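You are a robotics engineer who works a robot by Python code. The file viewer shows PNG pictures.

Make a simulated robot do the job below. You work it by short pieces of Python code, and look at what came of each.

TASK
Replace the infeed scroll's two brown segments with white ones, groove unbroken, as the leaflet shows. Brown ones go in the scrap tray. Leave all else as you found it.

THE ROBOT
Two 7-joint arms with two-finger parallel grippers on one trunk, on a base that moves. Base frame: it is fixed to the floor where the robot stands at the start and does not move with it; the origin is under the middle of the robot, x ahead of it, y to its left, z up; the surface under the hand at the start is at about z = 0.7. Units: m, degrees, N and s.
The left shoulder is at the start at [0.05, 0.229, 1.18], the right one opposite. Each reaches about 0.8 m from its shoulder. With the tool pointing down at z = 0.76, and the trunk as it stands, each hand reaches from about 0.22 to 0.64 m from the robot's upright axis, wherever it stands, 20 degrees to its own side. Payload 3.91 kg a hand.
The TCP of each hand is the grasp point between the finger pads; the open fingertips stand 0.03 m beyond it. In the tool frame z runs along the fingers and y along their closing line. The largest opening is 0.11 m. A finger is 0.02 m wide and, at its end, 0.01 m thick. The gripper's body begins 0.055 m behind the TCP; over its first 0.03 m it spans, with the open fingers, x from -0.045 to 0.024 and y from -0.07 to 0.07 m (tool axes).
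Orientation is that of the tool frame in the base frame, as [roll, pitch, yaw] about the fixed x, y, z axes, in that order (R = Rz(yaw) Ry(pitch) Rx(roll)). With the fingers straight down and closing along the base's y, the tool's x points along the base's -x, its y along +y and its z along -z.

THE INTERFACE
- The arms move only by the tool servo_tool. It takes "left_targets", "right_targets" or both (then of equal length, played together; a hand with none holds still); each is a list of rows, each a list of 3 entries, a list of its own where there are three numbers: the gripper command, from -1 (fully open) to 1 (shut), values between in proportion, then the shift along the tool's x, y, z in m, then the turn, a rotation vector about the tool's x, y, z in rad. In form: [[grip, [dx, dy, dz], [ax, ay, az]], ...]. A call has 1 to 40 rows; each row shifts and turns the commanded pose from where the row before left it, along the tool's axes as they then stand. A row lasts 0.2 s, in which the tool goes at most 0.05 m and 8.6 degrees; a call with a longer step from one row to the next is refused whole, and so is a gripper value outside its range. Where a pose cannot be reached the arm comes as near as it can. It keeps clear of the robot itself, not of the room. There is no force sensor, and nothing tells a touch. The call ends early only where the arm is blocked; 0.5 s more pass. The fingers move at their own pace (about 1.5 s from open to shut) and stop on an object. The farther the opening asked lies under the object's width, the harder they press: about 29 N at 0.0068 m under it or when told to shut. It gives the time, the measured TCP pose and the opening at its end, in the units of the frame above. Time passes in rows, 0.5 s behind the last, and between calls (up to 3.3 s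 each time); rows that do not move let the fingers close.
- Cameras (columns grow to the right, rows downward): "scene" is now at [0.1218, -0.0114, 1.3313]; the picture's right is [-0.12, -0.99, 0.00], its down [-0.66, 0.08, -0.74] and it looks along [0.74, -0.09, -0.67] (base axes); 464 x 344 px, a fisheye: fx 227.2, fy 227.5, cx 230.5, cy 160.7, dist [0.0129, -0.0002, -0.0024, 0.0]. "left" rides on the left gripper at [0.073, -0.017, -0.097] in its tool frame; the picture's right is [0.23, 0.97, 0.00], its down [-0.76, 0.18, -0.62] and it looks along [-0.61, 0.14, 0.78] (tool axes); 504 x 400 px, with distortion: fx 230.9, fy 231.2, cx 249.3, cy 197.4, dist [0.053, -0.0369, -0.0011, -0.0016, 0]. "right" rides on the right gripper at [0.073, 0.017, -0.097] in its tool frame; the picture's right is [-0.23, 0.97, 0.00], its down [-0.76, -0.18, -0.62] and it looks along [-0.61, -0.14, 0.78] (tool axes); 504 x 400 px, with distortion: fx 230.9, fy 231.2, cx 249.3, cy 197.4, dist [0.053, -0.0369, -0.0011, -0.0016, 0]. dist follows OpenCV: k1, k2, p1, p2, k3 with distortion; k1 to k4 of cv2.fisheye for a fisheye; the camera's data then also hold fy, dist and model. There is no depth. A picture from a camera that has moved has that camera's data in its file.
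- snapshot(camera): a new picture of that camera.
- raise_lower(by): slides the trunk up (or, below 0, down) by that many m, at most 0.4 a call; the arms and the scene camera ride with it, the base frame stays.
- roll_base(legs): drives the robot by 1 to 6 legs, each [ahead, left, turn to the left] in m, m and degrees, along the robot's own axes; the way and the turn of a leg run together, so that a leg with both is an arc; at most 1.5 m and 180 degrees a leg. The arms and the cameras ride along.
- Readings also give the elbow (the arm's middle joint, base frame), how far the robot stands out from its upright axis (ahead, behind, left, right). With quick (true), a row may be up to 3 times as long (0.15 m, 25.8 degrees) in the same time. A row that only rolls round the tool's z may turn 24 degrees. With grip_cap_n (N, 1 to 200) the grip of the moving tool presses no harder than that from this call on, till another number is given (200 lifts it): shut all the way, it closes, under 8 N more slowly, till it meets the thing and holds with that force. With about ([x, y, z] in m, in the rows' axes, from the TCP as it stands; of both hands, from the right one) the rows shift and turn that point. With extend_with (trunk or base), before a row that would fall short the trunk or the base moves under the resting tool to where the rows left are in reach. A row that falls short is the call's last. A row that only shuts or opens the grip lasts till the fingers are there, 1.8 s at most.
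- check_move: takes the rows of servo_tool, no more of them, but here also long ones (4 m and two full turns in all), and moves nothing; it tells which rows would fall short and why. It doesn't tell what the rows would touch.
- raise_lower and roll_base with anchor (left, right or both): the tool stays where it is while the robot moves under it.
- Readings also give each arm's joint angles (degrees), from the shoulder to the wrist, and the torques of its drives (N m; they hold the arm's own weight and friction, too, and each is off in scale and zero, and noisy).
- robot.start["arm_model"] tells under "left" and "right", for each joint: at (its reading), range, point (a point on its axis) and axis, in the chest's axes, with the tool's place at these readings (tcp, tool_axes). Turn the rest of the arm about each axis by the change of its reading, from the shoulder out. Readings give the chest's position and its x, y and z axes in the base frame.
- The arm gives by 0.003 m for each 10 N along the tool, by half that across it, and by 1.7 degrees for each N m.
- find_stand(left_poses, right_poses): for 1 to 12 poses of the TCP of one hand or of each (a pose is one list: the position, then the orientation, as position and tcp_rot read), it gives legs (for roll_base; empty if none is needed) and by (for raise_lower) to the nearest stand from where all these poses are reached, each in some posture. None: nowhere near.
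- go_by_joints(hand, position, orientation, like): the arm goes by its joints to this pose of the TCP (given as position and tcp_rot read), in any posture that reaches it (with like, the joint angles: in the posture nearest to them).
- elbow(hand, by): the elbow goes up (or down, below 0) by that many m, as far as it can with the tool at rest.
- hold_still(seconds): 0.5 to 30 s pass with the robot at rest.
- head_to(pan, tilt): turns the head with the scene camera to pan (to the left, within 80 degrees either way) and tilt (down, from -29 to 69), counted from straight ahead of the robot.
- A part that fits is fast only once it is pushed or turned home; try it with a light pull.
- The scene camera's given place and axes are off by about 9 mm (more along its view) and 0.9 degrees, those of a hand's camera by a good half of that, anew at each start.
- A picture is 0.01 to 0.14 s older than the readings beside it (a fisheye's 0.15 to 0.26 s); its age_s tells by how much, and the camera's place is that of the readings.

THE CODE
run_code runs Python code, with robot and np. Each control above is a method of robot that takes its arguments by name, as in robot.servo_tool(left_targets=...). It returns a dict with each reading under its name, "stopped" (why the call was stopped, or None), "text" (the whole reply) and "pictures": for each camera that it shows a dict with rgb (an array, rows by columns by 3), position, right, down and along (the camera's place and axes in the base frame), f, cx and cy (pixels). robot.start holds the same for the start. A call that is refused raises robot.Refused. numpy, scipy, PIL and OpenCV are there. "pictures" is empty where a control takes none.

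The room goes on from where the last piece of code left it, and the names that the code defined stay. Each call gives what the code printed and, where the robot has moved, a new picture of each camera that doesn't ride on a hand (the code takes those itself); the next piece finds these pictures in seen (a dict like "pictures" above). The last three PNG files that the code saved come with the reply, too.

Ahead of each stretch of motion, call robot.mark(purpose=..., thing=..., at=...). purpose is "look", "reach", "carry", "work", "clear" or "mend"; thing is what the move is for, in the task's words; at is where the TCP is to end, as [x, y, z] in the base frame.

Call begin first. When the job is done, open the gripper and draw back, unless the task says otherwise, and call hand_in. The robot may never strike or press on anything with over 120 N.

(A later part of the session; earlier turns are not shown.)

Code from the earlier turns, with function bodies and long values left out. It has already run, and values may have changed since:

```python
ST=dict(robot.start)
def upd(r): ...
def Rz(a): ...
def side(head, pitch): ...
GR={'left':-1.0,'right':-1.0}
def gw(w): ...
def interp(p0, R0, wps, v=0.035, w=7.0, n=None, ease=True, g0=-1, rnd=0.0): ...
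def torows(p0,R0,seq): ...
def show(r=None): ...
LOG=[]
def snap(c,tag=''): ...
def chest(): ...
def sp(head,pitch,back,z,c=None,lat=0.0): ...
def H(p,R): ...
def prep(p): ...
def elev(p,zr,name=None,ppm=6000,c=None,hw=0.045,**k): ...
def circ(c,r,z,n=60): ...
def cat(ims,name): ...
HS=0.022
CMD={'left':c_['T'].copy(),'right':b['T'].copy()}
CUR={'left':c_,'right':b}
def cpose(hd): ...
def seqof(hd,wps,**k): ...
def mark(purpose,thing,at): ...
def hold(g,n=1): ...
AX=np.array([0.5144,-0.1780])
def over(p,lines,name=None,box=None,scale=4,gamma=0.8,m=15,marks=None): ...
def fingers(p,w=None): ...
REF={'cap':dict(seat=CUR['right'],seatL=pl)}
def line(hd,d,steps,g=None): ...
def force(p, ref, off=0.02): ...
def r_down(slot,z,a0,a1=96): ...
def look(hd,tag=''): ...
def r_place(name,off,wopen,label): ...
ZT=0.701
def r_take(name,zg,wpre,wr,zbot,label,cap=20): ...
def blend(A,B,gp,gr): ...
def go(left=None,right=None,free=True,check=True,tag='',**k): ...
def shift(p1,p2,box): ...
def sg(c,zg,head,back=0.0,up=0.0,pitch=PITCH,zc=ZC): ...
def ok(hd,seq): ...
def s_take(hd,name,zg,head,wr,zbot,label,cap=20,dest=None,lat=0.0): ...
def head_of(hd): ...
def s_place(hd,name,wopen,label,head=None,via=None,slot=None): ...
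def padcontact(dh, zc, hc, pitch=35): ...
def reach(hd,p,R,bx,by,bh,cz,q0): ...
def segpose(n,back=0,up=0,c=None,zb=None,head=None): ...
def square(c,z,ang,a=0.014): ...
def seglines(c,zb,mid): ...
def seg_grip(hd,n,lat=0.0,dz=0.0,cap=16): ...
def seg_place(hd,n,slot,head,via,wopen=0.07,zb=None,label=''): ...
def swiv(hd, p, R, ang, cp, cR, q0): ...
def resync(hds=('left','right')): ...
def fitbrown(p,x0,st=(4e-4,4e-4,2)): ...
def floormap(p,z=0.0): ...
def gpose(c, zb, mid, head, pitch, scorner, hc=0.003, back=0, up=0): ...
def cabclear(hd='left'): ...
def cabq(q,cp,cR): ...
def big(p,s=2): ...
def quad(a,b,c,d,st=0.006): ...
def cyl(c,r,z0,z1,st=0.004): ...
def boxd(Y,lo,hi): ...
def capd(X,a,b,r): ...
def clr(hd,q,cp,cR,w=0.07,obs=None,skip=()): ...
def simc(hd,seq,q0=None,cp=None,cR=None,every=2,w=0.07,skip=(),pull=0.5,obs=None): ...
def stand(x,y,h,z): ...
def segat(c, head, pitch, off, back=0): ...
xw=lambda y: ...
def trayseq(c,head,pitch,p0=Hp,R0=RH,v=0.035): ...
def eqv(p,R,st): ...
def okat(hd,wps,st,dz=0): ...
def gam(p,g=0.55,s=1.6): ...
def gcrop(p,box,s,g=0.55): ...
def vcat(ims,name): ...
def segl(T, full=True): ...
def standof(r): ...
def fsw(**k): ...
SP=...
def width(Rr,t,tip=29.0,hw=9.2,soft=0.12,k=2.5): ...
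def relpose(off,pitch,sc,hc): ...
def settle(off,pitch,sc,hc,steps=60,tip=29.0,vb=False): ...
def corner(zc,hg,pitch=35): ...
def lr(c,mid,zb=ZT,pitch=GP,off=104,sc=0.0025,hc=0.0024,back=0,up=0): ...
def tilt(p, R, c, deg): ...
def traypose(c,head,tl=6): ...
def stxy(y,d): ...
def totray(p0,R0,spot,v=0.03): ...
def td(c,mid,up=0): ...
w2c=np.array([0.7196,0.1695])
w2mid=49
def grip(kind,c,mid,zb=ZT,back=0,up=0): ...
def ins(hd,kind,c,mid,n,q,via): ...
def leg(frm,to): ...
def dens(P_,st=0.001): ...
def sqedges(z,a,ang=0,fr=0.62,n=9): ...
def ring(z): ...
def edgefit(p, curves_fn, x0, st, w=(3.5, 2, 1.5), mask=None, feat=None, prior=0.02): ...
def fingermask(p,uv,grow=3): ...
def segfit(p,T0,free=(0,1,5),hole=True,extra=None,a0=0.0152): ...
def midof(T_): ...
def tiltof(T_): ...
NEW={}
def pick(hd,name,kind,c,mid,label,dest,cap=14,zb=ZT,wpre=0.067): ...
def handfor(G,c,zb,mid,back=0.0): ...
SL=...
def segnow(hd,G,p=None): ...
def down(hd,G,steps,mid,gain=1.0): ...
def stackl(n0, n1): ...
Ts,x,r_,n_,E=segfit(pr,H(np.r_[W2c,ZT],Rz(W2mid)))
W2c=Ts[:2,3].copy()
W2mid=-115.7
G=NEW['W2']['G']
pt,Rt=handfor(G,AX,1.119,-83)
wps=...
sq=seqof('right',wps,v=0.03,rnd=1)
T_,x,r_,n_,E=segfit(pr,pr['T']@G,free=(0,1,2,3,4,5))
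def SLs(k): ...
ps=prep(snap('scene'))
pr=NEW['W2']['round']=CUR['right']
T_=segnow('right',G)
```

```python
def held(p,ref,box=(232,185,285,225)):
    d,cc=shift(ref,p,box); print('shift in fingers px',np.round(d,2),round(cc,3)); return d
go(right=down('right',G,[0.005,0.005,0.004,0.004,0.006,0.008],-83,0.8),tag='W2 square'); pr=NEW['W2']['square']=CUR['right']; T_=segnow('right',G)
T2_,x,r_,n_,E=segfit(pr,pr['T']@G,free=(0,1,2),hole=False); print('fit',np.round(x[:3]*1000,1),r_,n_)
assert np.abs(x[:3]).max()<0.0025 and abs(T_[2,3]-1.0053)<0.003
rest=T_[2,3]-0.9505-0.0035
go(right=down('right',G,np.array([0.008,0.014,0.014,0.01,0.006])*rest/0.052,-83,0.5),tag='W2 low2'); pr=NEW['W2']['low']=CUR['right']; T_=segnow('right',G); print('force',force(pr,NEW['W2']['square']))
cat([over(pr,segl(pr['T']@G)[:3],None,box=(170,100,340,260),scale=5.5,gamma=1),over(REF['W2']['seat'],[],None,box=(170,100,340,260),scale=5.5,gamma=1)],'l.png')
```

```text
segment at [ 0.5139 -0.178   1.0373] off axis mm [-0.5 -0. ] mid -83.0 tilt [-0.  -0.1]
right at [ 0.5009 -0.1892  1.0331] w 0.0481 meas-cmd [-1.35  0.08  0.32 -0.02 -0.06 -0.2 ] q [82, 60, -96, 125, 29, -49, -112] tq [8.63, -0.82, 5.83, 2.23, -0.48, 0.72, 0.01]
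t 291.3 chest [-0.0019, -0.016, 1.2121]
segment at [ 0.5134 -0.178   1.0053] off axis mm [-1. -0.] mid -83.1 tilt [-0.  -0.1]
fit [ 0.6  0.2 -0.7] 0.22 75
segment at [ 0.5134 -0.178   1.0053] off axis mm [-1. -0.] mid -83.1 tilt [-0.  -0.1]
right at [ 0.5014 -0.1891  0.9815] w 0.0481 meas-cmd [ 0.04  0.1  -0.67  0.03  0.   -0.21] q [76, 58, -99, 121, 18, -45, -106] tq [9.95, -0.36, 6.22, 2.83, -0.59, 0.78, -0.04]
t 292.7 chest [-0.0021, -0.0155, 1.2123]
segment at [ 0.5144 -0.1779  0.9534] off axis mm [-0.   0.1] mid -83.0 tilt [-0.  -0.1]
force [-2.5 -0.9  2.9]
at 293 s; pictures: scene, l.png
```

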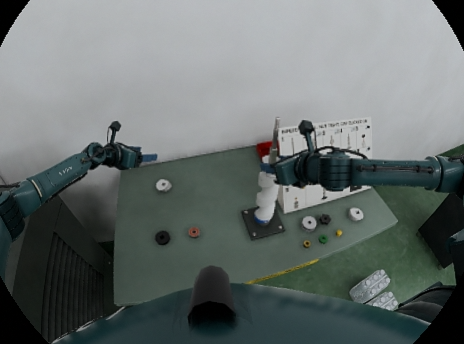

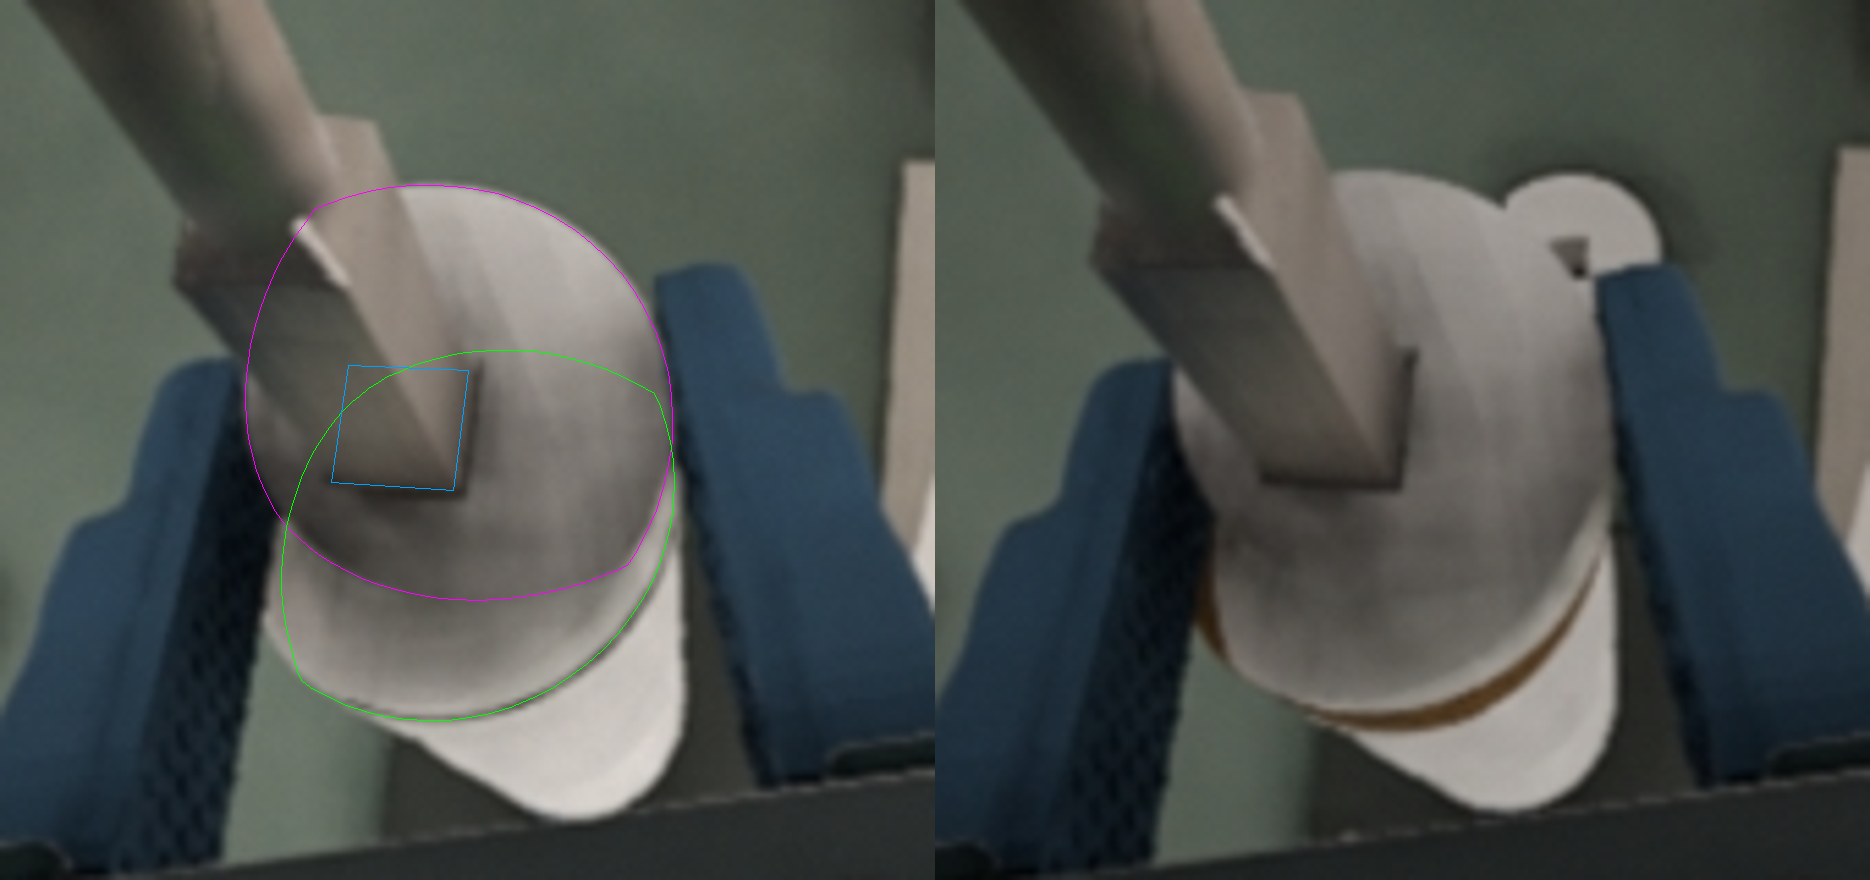

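```python
go(right=line('right',(0,0,-1),[0.0016,0.0012])+hold(GR['right'])+hold(gw(0.072)),tag='W2 seat',free=False); NEW['W2']['free']=CUR['right']
p0,R0=cpose('right'); u=np.array([np.cos(np.radians(21)),np.sin(np.radians(21)),0]); pw,Rw=sp(30,32,0.115,0.985)
mark('clear','white segment on the shaft',pw)
sq=seqof('right',[(p0-R0[:,2]*0.015-u*0.045,R0),(pw,Rw)],v=0.03,rnd=0.5); simc('right',sq,every=1)
go(right=torows(*cpose('right'),sq),tag='W2 clear'); pr=NEW['W2']['clear']=CUR['right']
cat([elev(pr,(0.87,1.01),None,ppm=7000,gamma=1.2,hw=0.05),elev(pr,(0.87,1.01),None,ppm=7000,gamma=1.2,hw=0.05,lines=stackl(0,2))],'l.png')
T_,x,r_,n_,E=segfit(pr,H(np.r_[AX,0.9505],Rz(-83)),free=(2,5),hole=False); print(T_[:3,3],midof(T_),r_,n_)
```

```text
right at [ 0.5014 -0.1891  0.9787] w 0.0719 meas-cmd [-0.44 -0.09  0.82  0.11 -0.07 -0.  ] q [76, 58, -99, 121, 18, -45, -106] tq [9.33, 1.07, 6.12, 1.64, -0.66, 0.19, -0.01]
t 294.0 chest [-0.0021, -0.0152, 1.2124]
0 [ 0.49  -0.194  0.981] [75, 60, -99, 123, 17, -45, -106] err 0.0 el [ 0.21 -0.51  1.17]
1 [ 0.467 -0.202  0.984] [74, 64, -99, 128, 16, -46, -106] err 0.0 el [ 0.19 -0.52  1.17]
2 [ 0.445 -0.213  0.987] [73, 69, -99, 133, 14, -45, -106] err 0.0 el [ 0.16 -0.53  1.17]
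3 [ 0.425 -0.228  0.986] [72, 76, -100, 134, 12, -35, -110] err 0.0 el [ 0.13 -0.54  1.18]
4 [ 0.415 -0.236  0.985] [71, 79, -101, 135, 11, -29, -113] err 0.0 el [ 0.11 -0.55  1.18]
worst {'scroll': (0.027, 'fing', 0), 'shaft': (0.021, 'fing', 0), 'leaflet': (0.132, 'fing', 0), 'tray': (0.317, 'fing', 0), 'cab': (0.599, 'body', 0), 'wall': (0.391, 'fing', 0), 'table': (0.274, 'body', 0)}
right at [ 0.4146 -0.2359  0.987 ] w 0.0719 meas-cmd [-0.39 -0.75  3.53 -0.1  -0.07 -0.02] q [73, 80, -102, 135, 12, -29, -113] tq [6.24, 2.19, 4.65, 2.68, -0.39, 0.29, -0.05]
t 295.4 chest [-0.0021, -0.0153, 1.2124]
[ 0.5144 -0.178   0.9522] -85.11730301732848 0.29 123
at 295 s; pictures: scene, l.png
```

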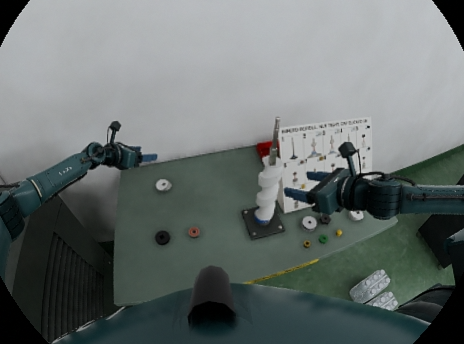

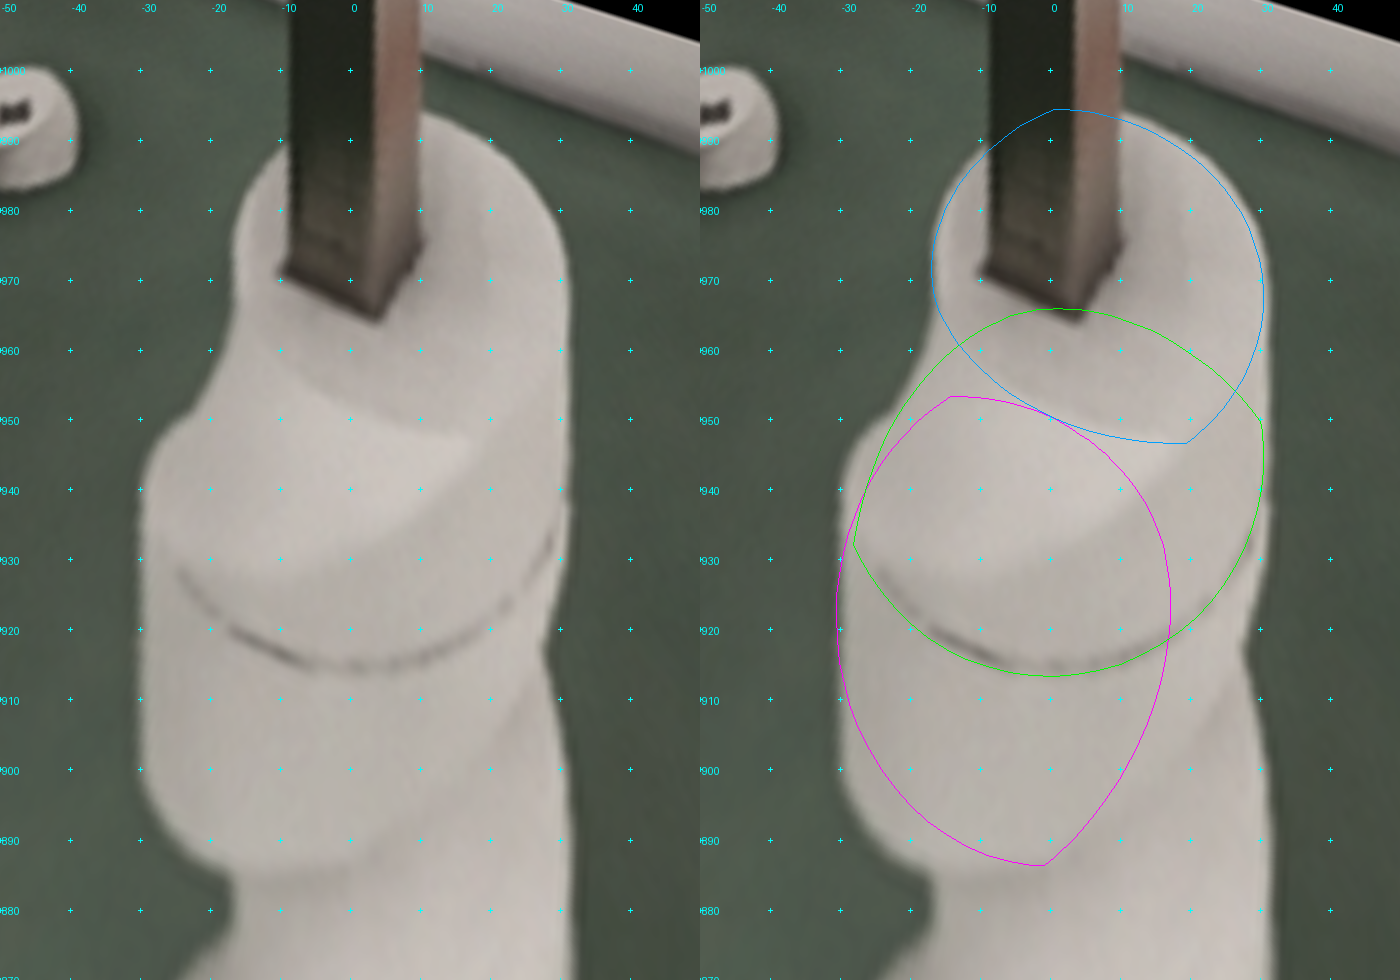

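```python
pl=look('left'); Ts,x,r_,n_,E=segfit(pl,H(np.r_[w2c,ZT],Rz(w2mid))); print(Ts[:3,3],midof(Ts),r_,n_)
over(pl,segl(Ts),'l.png',scale=10,gamma=1)
w2c=Ts[:2,3].copy(); w2mid=midof(Ts)
cp,cR=chest(); p0,R0=cpose('left'); q0=np.array(ST['left_joint angles']); pk,Rk=grip('L',w2c,w2mid); pt,Rt=grip('L',AX,7,1.118)
for ang in(100,120,135,150):
    q,E=swiv('left',p0,R0,ang,cp,cR,q0); print('==',ang,np.round(q),E,'elbow by',E[2]-ST['left_elbow'][2])
    for dz in(0.125,):
        c_=cp-[0,0,dz]; print(clr('left',q,c_,cR)['cab'])
        sq=interp(p0-[0,0,dz],R0,[(pk+[0,0,0.02],Rk),(pk,Rk),(pk+[0,0,0.022],Rk),(np.array([0.67,0.06,0.83]),side(-50,35)),(pt+[0.02,0.09,-0.05],Rt),(pt+[0,0.04,0.005],Rt),(pt,Rt),(pt-[0,0,0.146],Rt)],v=0.03,rnd=1)
        simc('left',sq,q,c_,cR,every=5,skip=('scroll','shaft'))
```

```text
[0.7204 0.171  0.701 ] 53.57971326202697 0.24 149
== 100 [ 74.  38. -98.  60. -52.  17. -46.] [0.2982 0.3864 1.1378] elbow by 0.018108614377638332
(0.003, 'upper')
0 [0.693 0.196 0.778] [72, 36, -97, 56, -52, 17, -47] err 0.0 el [0.3  0.37 1.  ]
5 [0.693 0.126 0.787] [75, 30, -101, 56, -55, 16, -42] err 0.0 el [0.32 0.34 1.01]
10 [0.643 0.033 0.885] [88, 30, -104, 73, -60, 23, -32] err 0.0 el [0.33 0.35 1.07]
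15 [ 0.582 -0.029  1.006] [99, 30, -98, 82, -59, 36, -29] err 0.0 el [0.33 0.34 1.13]
20 [ 0.527 -0.1    1.124] [108, 21, -90, 79, -54, 48, -25] err 0.0 el [0.33 0.3  1.18]
25 [ 0.517 -0.164  1.074] [105, 12, -94, 78, -59, 39, -20] err 0.0 el [0.35 0.26 1.17]
28 [ 0.517 -0.164  1.   ] [98, 13, -97, 81, -64, 32, -21] err 0.0 el [0.36 0.26 1.13]
worst {'leaflet': (0.125, 'fing', 28), 'tray': (0.292, 'fing', 8), 'cab': (0.014, 'upper', 0), 'wall': (0.117, 'fing', 2), 'table': (0.038, 'body', 2)}
== 120 [  85.   35. -123.   60.   -1.   13.  -82.] [0.3156 0.373  1.179 ] elbow by 0.05926914403583439
(0.035, 'upper')
0 [0.693 0.196 0.778] [83, 33, -121, 56, -1, 12, -81] err 0.0 el [0.32 0.36 1.04]
5 [0.693 0.126 0.787] [84, 26, -122, 56, -5, 11, -75] err 0.0 el [0.34 0.33 1.05]
10 [0.643 0.033 0.885] [100, 24, -128, 73, -11, 15, -65] err 0.0 el [0.34 0.32 1.13]
15 [ 0.582 -0.029  1.006] [115, 24, -125, 82, -18, 25, -55] err 0.0 el [0.32 0.32 1.2 ]
20 [ 0.527 -0.1    1.124] [124, 17, -115, 79, -20, 38, -44] err 0.0 el [0.31 0.28 1.25]
25 [ 0.517 -0.164  1.074] [119, 9, -114, 78, -26, 30, -39] err 0.0 el [0.33 0.24 1.23]
28 [ 0.517 -0.164  1.   ] [111, 9, -116, 81, -31, 23, -41] err 0.0 el [0.34 0.24 1.19]
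worst {'leaflet': (0.125, 'fing', 28), 'tray': (0.292, 'fing', 8), 'cab': (0.039, 'upper', 0), 'wall': (0.117, 'fing', 2), 'table': (0.038, 'body', 2)}
== 135 [  92.   30. -139.   60.   41.   15. -112.] [0.3285 0.3535 1.2051] elbow by 0.08539010989562446
(0.068, 'upper')
0 [0.693 0.196 0.778] [89, 29, -137, 56, 39, 14, -109] err 0.0 el [0.33 0.34 1.07]
5 [0.693 0.126 0.787] [88, 23, -133, 56, 27, 12, -99] err 0.0 el [0.34 0.32 1.07]
10 [0.643 0.033 0.885] [105, 21, -137, 73, 16, 15, -87] err 0.0 el [0.34 0.31 1.15]
15 [ 0.582 -0.029  1.006] [121, 19, -135, 82, 5, 24, -71] err 0.0 el [0.32 0.3  1.23]
20 [ 0.527 -0.1    1.124] [130, 14, -125, 79, -3, 36, -56] err 0.0 el [0.29 0.27 1.28]
25 [ 0.517 -0.164  1.074] [123, 7, -121, 78, -11, 28, -49] err 0.0 el [0.32 0.23 1.25]
28 [ 0.517 -0.164  1.   ] [114, 7, -121, 81, -16, 21, -51] err 0.0 el [0.34 0.23 1.21]
worst {'leaflet': (0.125, 'fing', 28), 'tray': (0.292, 'fing', 8), 'cab': (0.067, 'upper', 0), 'wall': (0.117, 'fing', 2), 'table': (0.038, 'body', 2)}
== 150 [  96.   24. -154.   60.   67.   22. -126.] [0.3401 0.3271 1.2251] elbow by 0.10543343195191857
(0.097, 'fore')
0 [0.693 0.196 0.778] [91, 25, -146, 56, 57, 18, -120] err 0.0 el [0.34 0.33 1.08]
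5 [0.693 0.126 0.787] [90, 22, -137, 56, 38, 13, -107] err 0.0 el [0.35 0.31 1.07]
10 [0.643 0.033 0.885] [106, 20, -139, 73, 24, 16, -92] err 0.0 el [0.34 0.3  1.15]
15 [ 0.582 -0.029  1.006] [122, 18, -137, 82, 11, 25, -75] err 0.0 el [0.31 0.29 1.23]
20 [ 0.527 -0.1    1.124] [132, 13, -128, 79, 1, 36, -59] err 0.0 el [0.29 0.26 1.28]
25 [ 0.517 -0.164  1.074] [124, 6, -123, 78, -7, 28, -52] err 0.0 el [0.31 0.22 1.25]
28 [ 0.517 -0.164  1.   ] [115, 7, -122, 81, -13, 21, -54] err 0.0 el [0.34 0.23 1.21]
worst {'leaflet': (0.125, 'fing', 28), 'tray': (0.292, 'fing', 8), 'cab': (0.085, 'upper', 0), 'wall': (0.117, 'fing', 2), 'table': (0.038, 'body', 2)}
at 295 s; pictures: l.png
```

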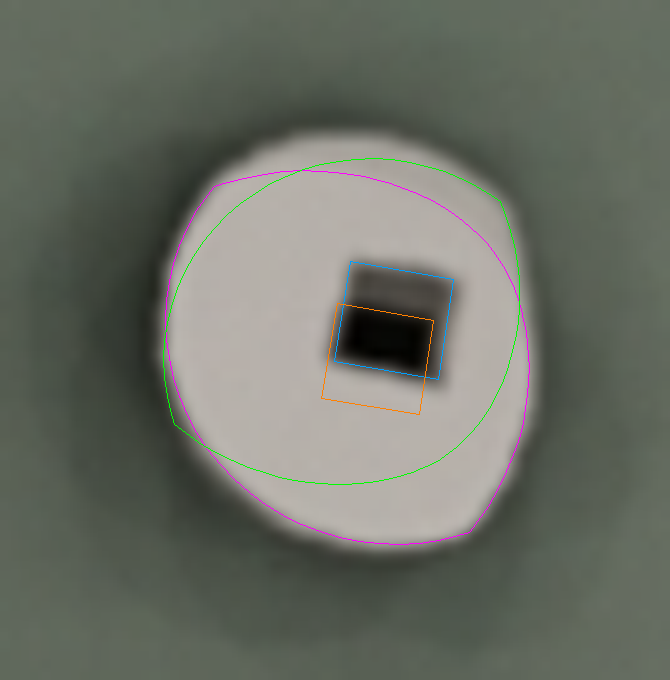

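```python
mark('reach','second white spare segment',pk)
r=upd(robot.elbow(hand='left',by=0.08)); print(r['stopped']); show()
cp,cR=chest(); cl=clr('left',ST['left_joint angles'],cp-[0,0,0.125],cR); cr=clr('right',ST['right_joint angles'],cp-[0,0,0.125],cR); print(cl,cr)
assert cl['cab'][0]>0.04 and min(v[0] for v in cr.values())>0.04
r=upd(robot.raise_lower(by=-0.125)); print(r['stopped']); show(); resync()
for hd in('left','right'): CMD[hd]=blend(CMD[hd],CUR[hd]['Tm'],1,0.5)
ph_,_=grip('L',w2c,w2mid,back=0.004,up=0.014)
sq=seqof('left',[(ph_+[-0.004,0.003,0.018],Rk,gw(0.07)),(ph_,Rk,gw(0.07))],v=0.02,rnd=0.5); simc('left',sq,every=1)
go(left=torows(*cpose('left'),sq),tag='w2 hover'); pl=CUR['left']; print(ST['left_elbow'],cabclear())
Ts,x,r_,n_,E=segfit(pl,H(np.r_[w2c,ZT],Rz(w2mid))); print(Ts[:3,3],midof(Ts),r_,n_)
over(pl,segl(Ts)+fingers(pl),'l.png',box=(150,100,360,270),scale=5,gamma=1)
```

```text
None
left [0.685  0.1997 0.914 ] [-179.5  -55.1  -37.2] w 0.072 q [  89.   32. -133.   60.   26.   14. -102.] el [0.32 0.36 1.19]
right [ 0.4146 -0.2369  0.988 ] [179.9 -58.   30. ] w 0.0719 q [  73.   80. -102.  135.   12.  -30. -113.] el [ 0.11 -0.55  1.19]
t 297.6 stopped None chest [-0.0027, -0.0142, 1.2111] [-0.0054, -0.0178, -0.9]
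{'scroll': (0.326, 'body'), 'shaft': (0.36, 'body'), 'leaflet': (0.392, 'fing'), 'tray': (0.403, 'fing'), 'cab': (0.054, 'upper'), 'wall': (0.14, 'fing'), 'table': (0.082, 'body')} {'scroll': (0.063, 'fing'), 'shaft': (0.113, 'fing'), 'leaflet': (0.136, 'fing'), 'tray': (0.316, 'fing'), 'cab': (0.606, 'upper'), 'wall': (0.467, 'fing'), 'table': (0.153, 'body')}
None
left [0.6855 0.2007 0.7905] [-179.5  -55.1  -37.2] w 0.072 q [  90.   32. -133.   60.   27.   13. -102.] el [0.32 0.36 1.08]
right [ 0.4147 -0.2359  0.863 ] [179.8 -58.   30.1] w 0.0719 q [  75.   80. -103.  135.   12.  -30. -113.] el [ 0.11 -0.55  1.06]
t 299.8 stopped None chest [-0.0018, -0.0159, 1.0854] [-0.0054, -0.0178, -0.9]
left moved [   0.01   -0.33 -124.29    0.11   -0.18    0.14]
right moved [   0.17   -0.09 -122.65   -0.08   -0.09   -0.08]
0 [0.69  0.197 0.783] [88, 31, -131, 58, 26, 12, -101] err 0.0 el [0.33 0.36 1.06]
1 [0.7   0.191 0.768] [85, 29, -130, 54, 25, 11, -99] err 0.0 el [0.33 0.34 1.05]
2 [0.707 0.187 0.752] [81, 26, -128, 48, 24, 12, -98] err 0.0 el [0.33 0.33 1.03]
3 [0.709 0.185 0.743] [79, 25, -127, 45, 22, 13, -97] err 0.0 el [0.33 0.32 1.02]
worst {'scroll': (0.316, 'body', 3), 'shaft': (0.359, 'body', 0), 'leaflet': (0.368, 'fing', 3), 'tray': (0.381, 'fing', 3), 'cab': (0.054, 'upper', 0), 'wall': (0.119, 'fing', 3), 'table': (0.036, 'body', 3)}
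left at [0.7087 0.1855 0.7423] w 0.0706 meas-cmd [-0.34  0.76 -0.59 -0.17 -0.08  0.03] q [80, 24, -129, 45, 28, 13, -101] tq [17.18, 0.21, 6.56, -2.42, 0.11, 0.07, -0.08]
t 301.0 chest [-0.0017, -0.0158, 1.0854]
[0.3326, 0.3219, 1.0227] 0.134
[0.7204 0.1716 0.701 ] 52.74250692745027 0.19 136
at 301 s; pictures: scene, l.png
```

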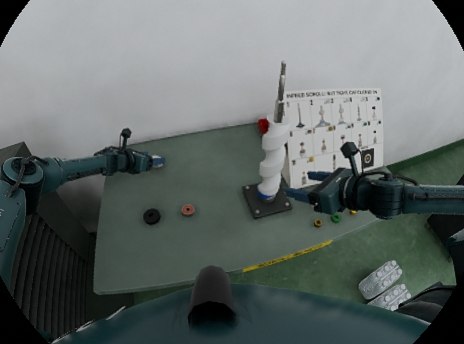

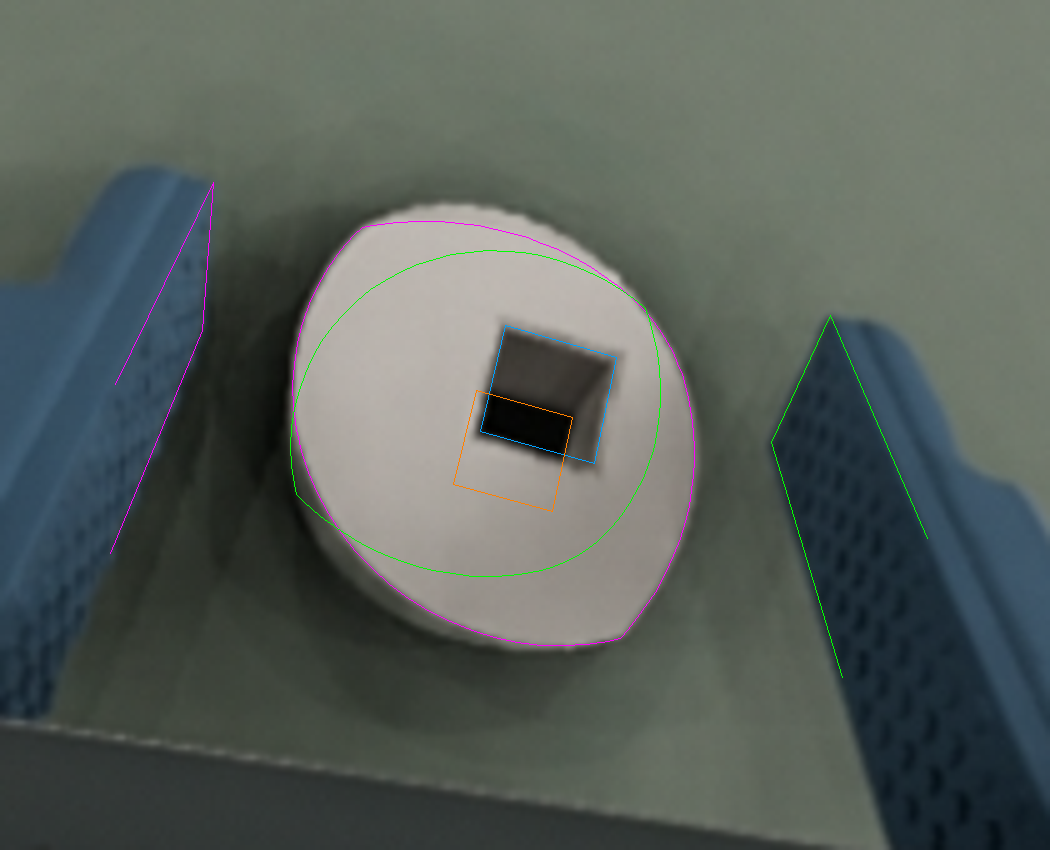

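```python
def gripparams(p,Ts):
    T_=p['T']; R=T_[:3,:3]; hd_=np.degrees(np.arctan2(R[1,2],R[0,2])); u=np.array([np.cos(np.radians(hd_)),np.sin(np.radians(hd_)),0])
    cn=T_[:3,3]+R@np.array([-0.0094,0,0.03]); d=cn-Ts[:3,3]; off=(hd_-midof(Ts)+180)%360-180
    Rr=R.T@Ts[:3,:3]; t=R.T@(Ts[:3,3]+Ts[:3,2]*HS/2-T_[:3,3])*1000
    Y=SP@Rr.T+t; m=(np.abs(Y[:,0])<9.4)&(Y[:,2]<30); s_=1 if (Rr@[1,0,0])[1]<0 else -1
    up=m&(SP[:,2]>0); lo=m&(SP[:,2]<0)
    return 'off %.1f sc %.1f hc %.1f | groove side: upper %.1f lower %.1f | width %.1f read %.1f'%(off,d@u*1000,d[2]*1000,(s_*Y[up,1]).max()-(s_*t[1]),(s_*Y[lo,1]).max()-(s_*t[1]),Y[m,1].max()-Y[m,1].min(),p['w']*1000)
for nm,p,c,zb,mid in(('B1 seat',REF['B1']['seat'],AX,0.9725,7),('W1 seat',REF['W1']['seat'],AX,0.9945,97),('W2 seat',REF['W2']['seat'],AX,0.9505,-83),('B2 seat',REF['B2']['seat'],AX,0.9285,-173)):
    Ts_,x,r_,n_,E=segfit(p,H(np.r_[c,zb],Rz(mid)),free=(0,1),hole=False); print(nm,np.round(x[:2]*1000,1),r_,gripparams(p,Ts_))
p=LOG[103]; Gb=np.linalg.inv(REF['B1']['seat']['T'])@H(np.r_[AX,0.9725],Rz(7)); Ts_,x,r_,n_,E=segfit(p,p['T']@Gb,free=(0,1,2,5)); print('B1 carried',np.round(x,4),r_,gripparams(p,Ts_))
p=REF['W1']['up']; Gb=np.linalg.inv(REF['W1']['seat']['T'])@H(np.r_[AX,0.9945],Rz(97)); Ts_,x,r_,n_,E=segfit(p,p['T']@Gb,free=(0,1,2,5)); print('W1 carried',np.round(x,4),r_,gripparams(p,Ts_))
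for n in('w1','W2'): print(n,gripparams(NEW[n]['grip'],NEW[n]['Ts']))
for off,sc,hc in((-86,0.006,0.0028),(-83,0.006,0.0025),(-83,0.009,0.002),(-80,0.004,0.003),(-77,0.004,0.004)):
    p_,R_,w_=gpose((0,0),0,0,off,35,sc,hc); print(gripparams({'T':H(p_,R_),'w':0},np.eye(4)))
```

```text
B1 seat [ 0.1 -0.9] 0.33 off -83.1 sc 5.4 hc 2.5 | groove side: upper 18.3 lower 18.4 | width 48.5 read 49.6
W1 seat [ 0.4 -0.1] 0.18 off -83.3 sc 5.1 hc 3.7 | groove side: upper 18.3 lower 18.0 | width 48.3 read 48.6
W2 seat [ 0.7 -1.2] 0.27 off 103.8 sc 2.3 hc 2.8 | groove side: upper 17.6 lower 17.8 | width 47.8 read 48.3
B2 seat [ 0.4 -0.2] 0.37 off 104.3 sc 3.8 hc 2.7 | groove side: upper 17.6 lower 17.6 | width 47.6 read 48.3
B1 carried [-0.0002  0.0027  0.0075 -2.6852  0.0138] 0.22 off -80.4 sc 8.7 hc -5.1 | groove side: upper 18.0 lower 20.7 | width 50.7 read 49.4
W1 carried [-0.001  -0.0006  0.003  -0.9331  0.0142] 0.23 off -82.4 sc 6.6 hc 0.6 | groove side: upper 18.2 lower 19.6 | width 49.6 read 48.6
w1 off 104.0 sc 3.1 hc 2.6 | groove side: upper 17.6 lower 17.8 | width 47.8 read 48.3
W2 off 104.0 sc 3.3 hc 3.1 | groove side: upper 17.6 lower 17.6 | width 47.7 read 48.1
off -86.0 sc 6.0 hc 2.8 | groove side: upper 18.6 lower 18.1 | width 48.6 read 0.0
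off -83.0 sc 6.0 hc 2.5 | groove side: upper 18.3 lower 18.5 | width 48.5 read 0.0
off -83.0 sc 9.0 hc 2.0 | groove side: upper 18.3 lower 18.7 | width 48.7 read 0.0
off -80.0 sc 4.0 hc 3.0 | groove side: upper 18.0 lower 18.5 | width 48.5 read 0.0
off -77.0 sc 4.0 hc 4.0 | groove side: upper 17.7 lower 18.4 | width 48.3 read 0.0
at 301 s; pictures: none, as the robot has not moved
```

```python
def grip(kind,c,mid,zb=ZT,back=0,up=0):
    if kind=='R': return gpose(c,zb,mid,mid+104,35,0.0028,0.0025,back,up)[:2]
    return gpose(c,zb,mid,mid-84.5,35,0.005,0.004,back,up)[:2]
w2c=Ts[:2,3].copy(); w2mid=53.0
pick('left','w2','L',w2c,w2mid,'second white spare segment onto the shaft',grip('L',AX,7,0.9725)[0],cap=14)
print(gripparams(NEW['w2']['grip'],NEW['w2']['Ts']))
```

```text
left at [0.711  0.184  0.7297] w 0.0669 meas-cmd [-0.65  0.18 -1.21 -0.12  0.   -0.01] q [77, 22, -128, 42, 28, 13, -101] tq [18.13, 0.49, 5.98, -2.28, 0.16, 0.08, -0.06]
t 301.9 chest [-0.0018, -0.0159, 1.0854]
seg [0.7205 0.1712 0.701 ] 52.94402774205562 0.17 134
to go [ 0.78 -0.57  0.91  0.12 -0.   -0.04]
left at [0.711  0.184  0.7297] w 0.0484 meas-cmd [-0.38 -0.01 -0.57 -0.1   0.01 -0.01] q [77, 22, -128, 42, 28, 13, -101] tq [17.93, 0.24, 5.91, -2.25, 0.16, 0.21, -0.02]
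t 303.3 chest [-0.0018, -0.0159, 1.0854]
seg in grip [0.7207 0.1718 0.701 ] 51.74359785609094 0.12 84
left at [0.7111 0.1843 0.7515] w 0.0484 meas-cmd [ 0.16  0.61 -0.25 -0.1  -0.01  0.02] q [81, 24, -129, 47, 27, 12, -99] tq [18.21, 0.14, 6.91, -2.24, 0.13, 0.11, -0.03]
t 304.4 chest [-0.0017, -0.0159, 1.0854]
6dof [ 2.5  0.5 -0.4] [  2.4 -10.9   2.2] 0.21 102
6dof [ 2.4  0.8 -0. ] [  3.1 -11.2   2.2] 0.23 103
off -83.3 sc 4.3 hc 3.2 | groove side: upper 18.3 lower 18.1 | width 48.3 read 48.4
at 304 s; pictures: scene, l.png
```

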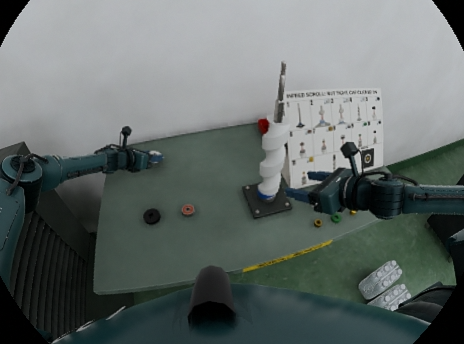

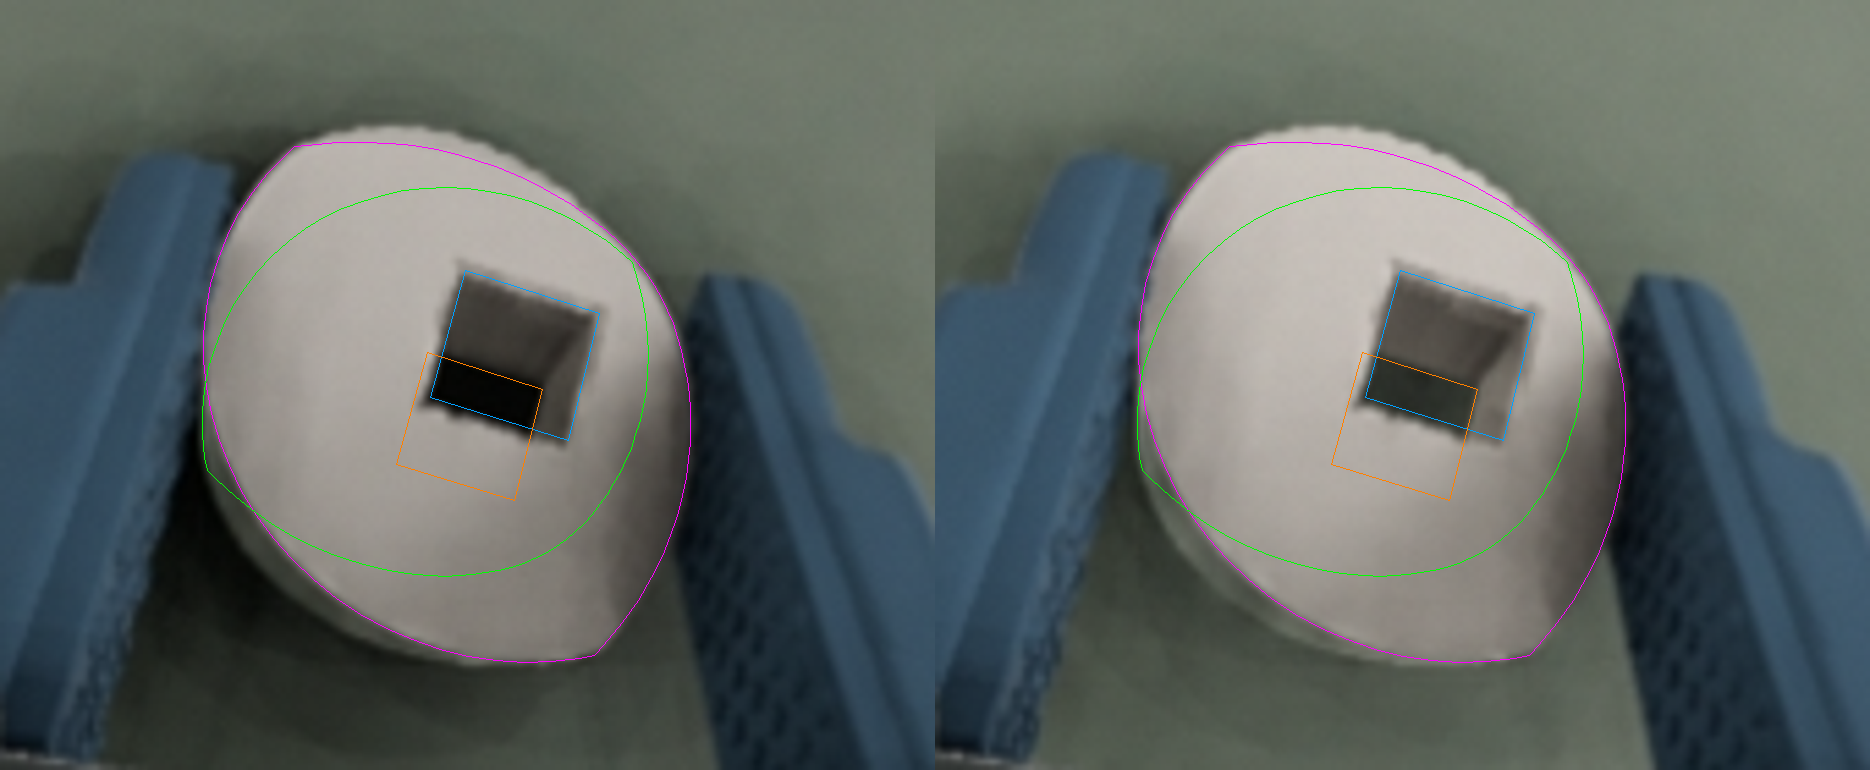

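```python
G=NEW['w2']['G']=NEW['w2']['G']@H(np.zeros(3),Rz(0.5)); pt,Rt=handfor(G,AX,1.119,7)
wps=[(np.array([0.675,0.075,0.80]),side(-48,35)),(pt+[0.025,0.10,-0.06],Rt),(pt+[0,0.045,0.006],Rt),(pt+[0,0,0.001],Rt)]
sq=seqof('left',wps,v=0.03,rnd=1); simc('left',sq,every=4,w=0.05)
go(left=torows(*cpose('left'),sq),tag='w2 over'); pl=NEW['w2']['over']=CUR['left']; segnow('left',G); held(pl,NEW['w2']['lift'],(215,150,255,215))
ps=prep(snap('scene'))
cat([over(pl,SLs(2)+segl(pl['T']@G),None,box=(170,110,340,270),scale=5.5,gamma=1),over(ps,SL[:2]+segl(pl['T']@G)[:2],None,box=(245,25,325,105),scale=10,gamma=0.8)],'l.png')
```

```text
0 [0.707 0.172 0.757] [82, 25, -129, 49, 25, 11, -98] err 0.0 el [0.34 0.32 1.03]
4 [0.673 0.076 0.807] [91, 22, -131, 61, 16, 13, -92] err 0.0 el [0.35 0.31 1.08]
8 [0.628 0.027 0.9  ] [107, 23, -135, 77, 10, 15, -81] err 0.0 el [0.34 0.32 1.16]
12 [ 0.584 -0.019  0.996] [120, 21, -134, 84, 2, 22, -69] err 0.0 el [0.32 0.31 1.22]
16 [ 0.54  -0.067  1.09 ] [128, 19, -127, 83, -4, 33, -59] err 0.0 el [0.3  0.29 1.26]
20 [ 0.516 -0.148  1.15 ] [132, 8, -122, 75, -8, 35, -44] err 0.0 el [0.29 0.23 1.28]
21 [ 0.516 -0.162  1.148] [131, 6, -121, 74, -9, 35, -43] err 0.0 el [0.29 0.22 1.28]
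worst {'scroll': (0.11, 'fing', 12), 'shaft': (0.018, 'fing', 20), 'leaflet': (0.213, 'fing', 14), 'tray': (0.296, 'fing', 5), 'cab': (0.072, 'upper', 0), 'wall': (0.129, 'fing', 0), 'table': (0.051, 'body', 0)}
left at [ 0.5165 -0.1628  1.1491] w 0.0484 meas-cmd [ 0.66 -0.68  1.31  0.02  0.27 -0.05] q [136, 2, -129, 72, 8, 36, -53] tq [13.46, 3.95, 6.74, -4.34, 0.38, -0.62, -0.07]
t 309.1 chest [-0.0018, -0.0159, 1.0851]
segment at [ 0.5149 -0.1786  1.1212] off axis mm [ 0.5 -0.6] mid 7.0 tilt [ 0.2 -0. ]
shift in fingers px [-0.16 -1.7 ] 0.873
at 309 s; pictures: scene, l.png
```

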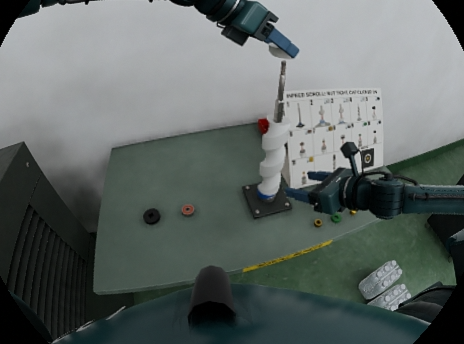

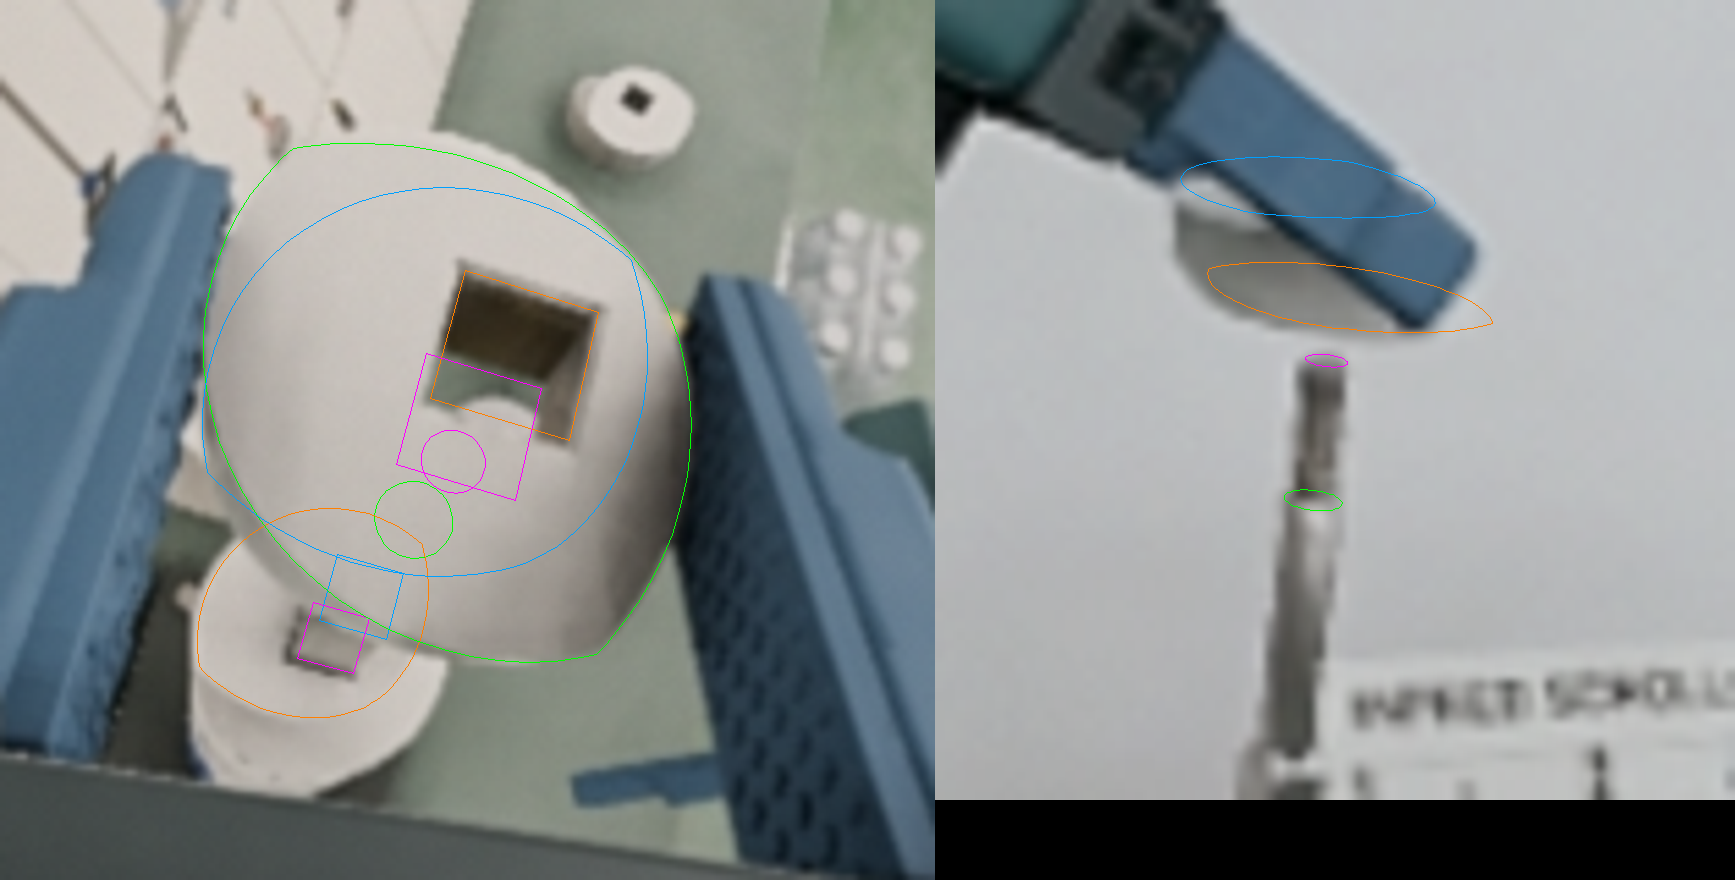

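```python
go(left=down('left',G,[0.004,0.007,0.009,0.014,0.016,0.014,0.012,0.008],7,0.6),tag='w2 round'); pl=NEW['w2']['round']=CUR['left']; T_=segnow('left',G)
over(pl,segl(pl['T']@G)+[circ(AX,0.0057,T_[2,3]+HS),circ(AX,0.0057,1.081),circ(AX,0.004,1.110)],'l.png',box=(170,90,340,250),scale=7,gamma=1)
```

```text
segment at [ 0.5149 -0.1786  1.1212] off axis mm [ 0.5 -0.6] mid 7.0 tilt [ 0.2 -0. ]
left at [ 0.5158 -0.1621  1.0645] w 0.0484 meas-cmd [-0.71  0.61 -0.91 -0.03  0.22 -0.1 ] q [127, 4, -128, 80, 5, 24, -59] tq [14.47, 2.05, 7.27, -4.01, 0.27, -0.62, 0.0]
t 311.2 chest [-0.0018, -0.0159, 1.0851]
segment at [ 0.5139 -0.1776  1.0362] off axis mm [-0.5  0.4] mid 7.0 tilt [0.2 0. ]
at 311 s; pictures: scene, l.png
```

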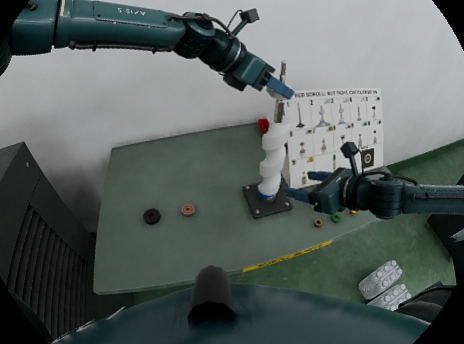

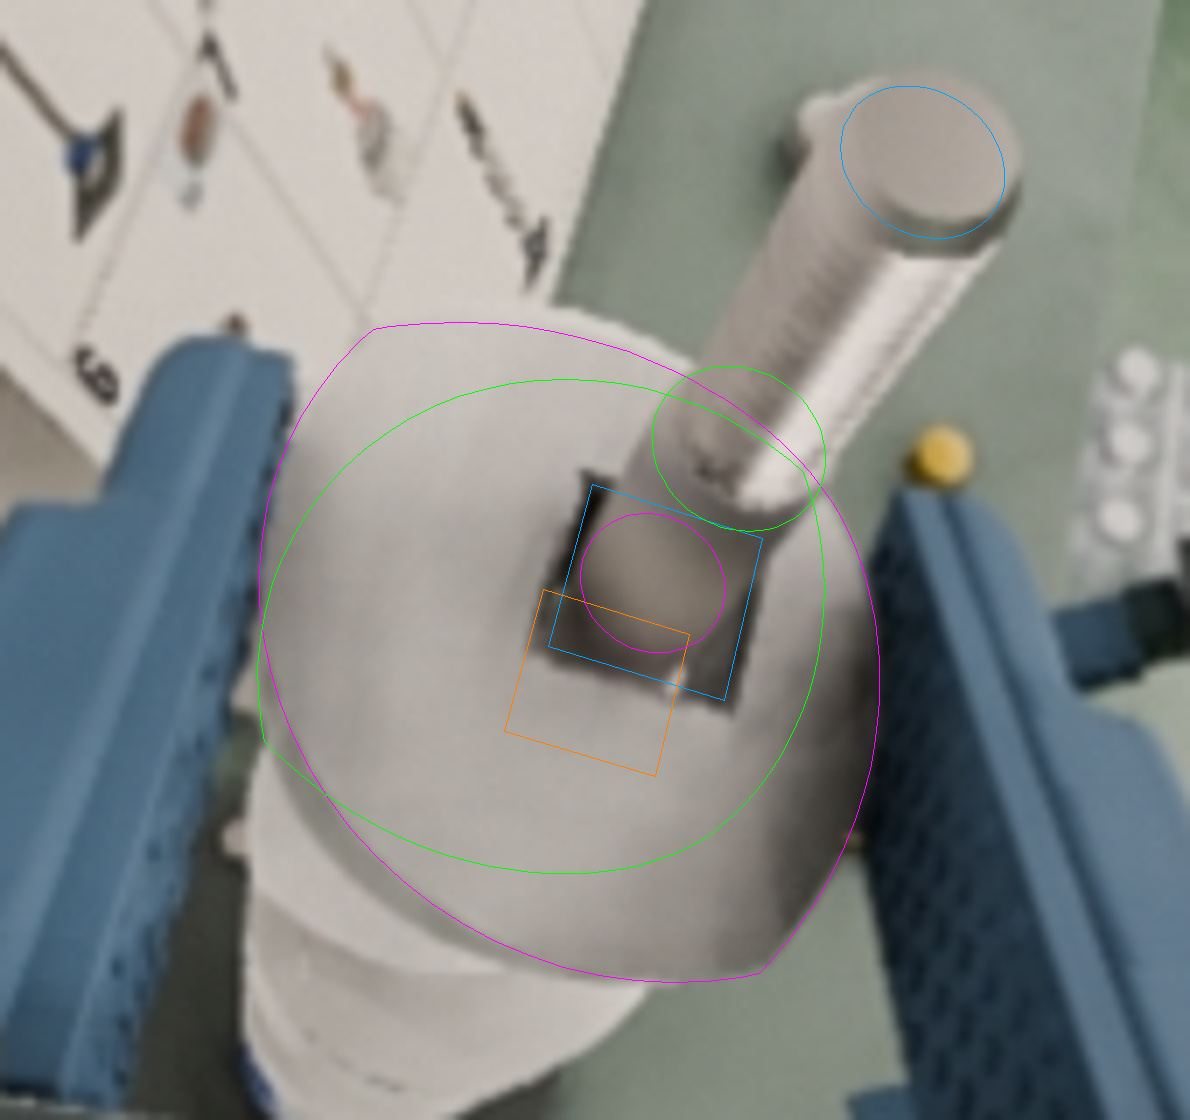

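```python
go(left=down('left',G,[0.005,0.005,0.004,0.004,0.006,0.008],7,1.0),tag='w2 square'); pl=NEW['w2']['square']=CUR['left']; T_=segnow('left',G)
im1=over(pl,segl(pl['T']@G)[:3],None,box=(170,100,340,260),scale=5.5,gamma=1)
T2_,x,r_,n_,E=segfit(pl,pl['T']@G,free=(0,1),hole=False); print('fit',np.round(x[:2]*1000,1),r_,n_)
assert np.abs(x[:2]).max()<0.002 and abs(T_[2,3]-1.0042)<0.003 and pl['w']>0.0475
rest=T_[2,3]-0.9725-0.004
go(left=down('left',G,np.array([0.007,0.012,0.009])*rest/0.028,7,0.5),tag='w2 low'); pl=NEW['w2']['low']=CUR['left']; T_=segnow('left',G)
cat([over(pl,segl(pl['T']@G)[:3],None,box=(170,100,340,260),scale=5.5,gamma=1),over(REF['B1']['seat'],[],None,box=(170,100,340,260),scale=5.5,gamma=1)],'l.png')
```

```text
segment at [ 0.5139 -0.1776  1.0362] off axis mm [-0.5  0.4] mid 7.0 tilt [0.2 0. ]
left at [ 0.5166 -0.1619  1.0337] w 0.0484 meas-cmd [ 0.68  1.14  2.41 -0.05  0.21 -0.2 ] q [124, 4, -129, 81, 7, 22, -63] tq [14.24, 3.91, 5.88, -4.42, 0.02, -0.96, -0.09]
t 312.7 chest [-0.0018, -0.0154, 1.0862]
segment at [ 0.5151 -0.1773  1.0064] off axis mm [0.7 0.7] mid 7.0 tilt [0.2 0. ]
fit [ 0.1 -0.2] 0.11 55
segment at [ 0.5151 -0.1773  1.0064] off axis mm [0.7 0.7] mid 7.0 tilt [0.2 0. ]
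left at [ 0.5163 -0.1622  1.0036] w 0.0484 meas-cmd [ 0.14  0.11 -0.46  0.02  0.1  -0.13] q [120, 4, -129, 82, 5, 18, -65] tq [15.76, 1.45, 8.07, -3.75, 0.26, -0.52, 0.02]
t 313.7 chest [-0.0015, -0.0151, 1.0862]
segment at [ 0.5147 -0.1779  0.9754] off axis mm [0.3 0.1] mid 7.0 tilt [ 0.1 -0. ]
at 314 s; pictures: scene, l.png
```

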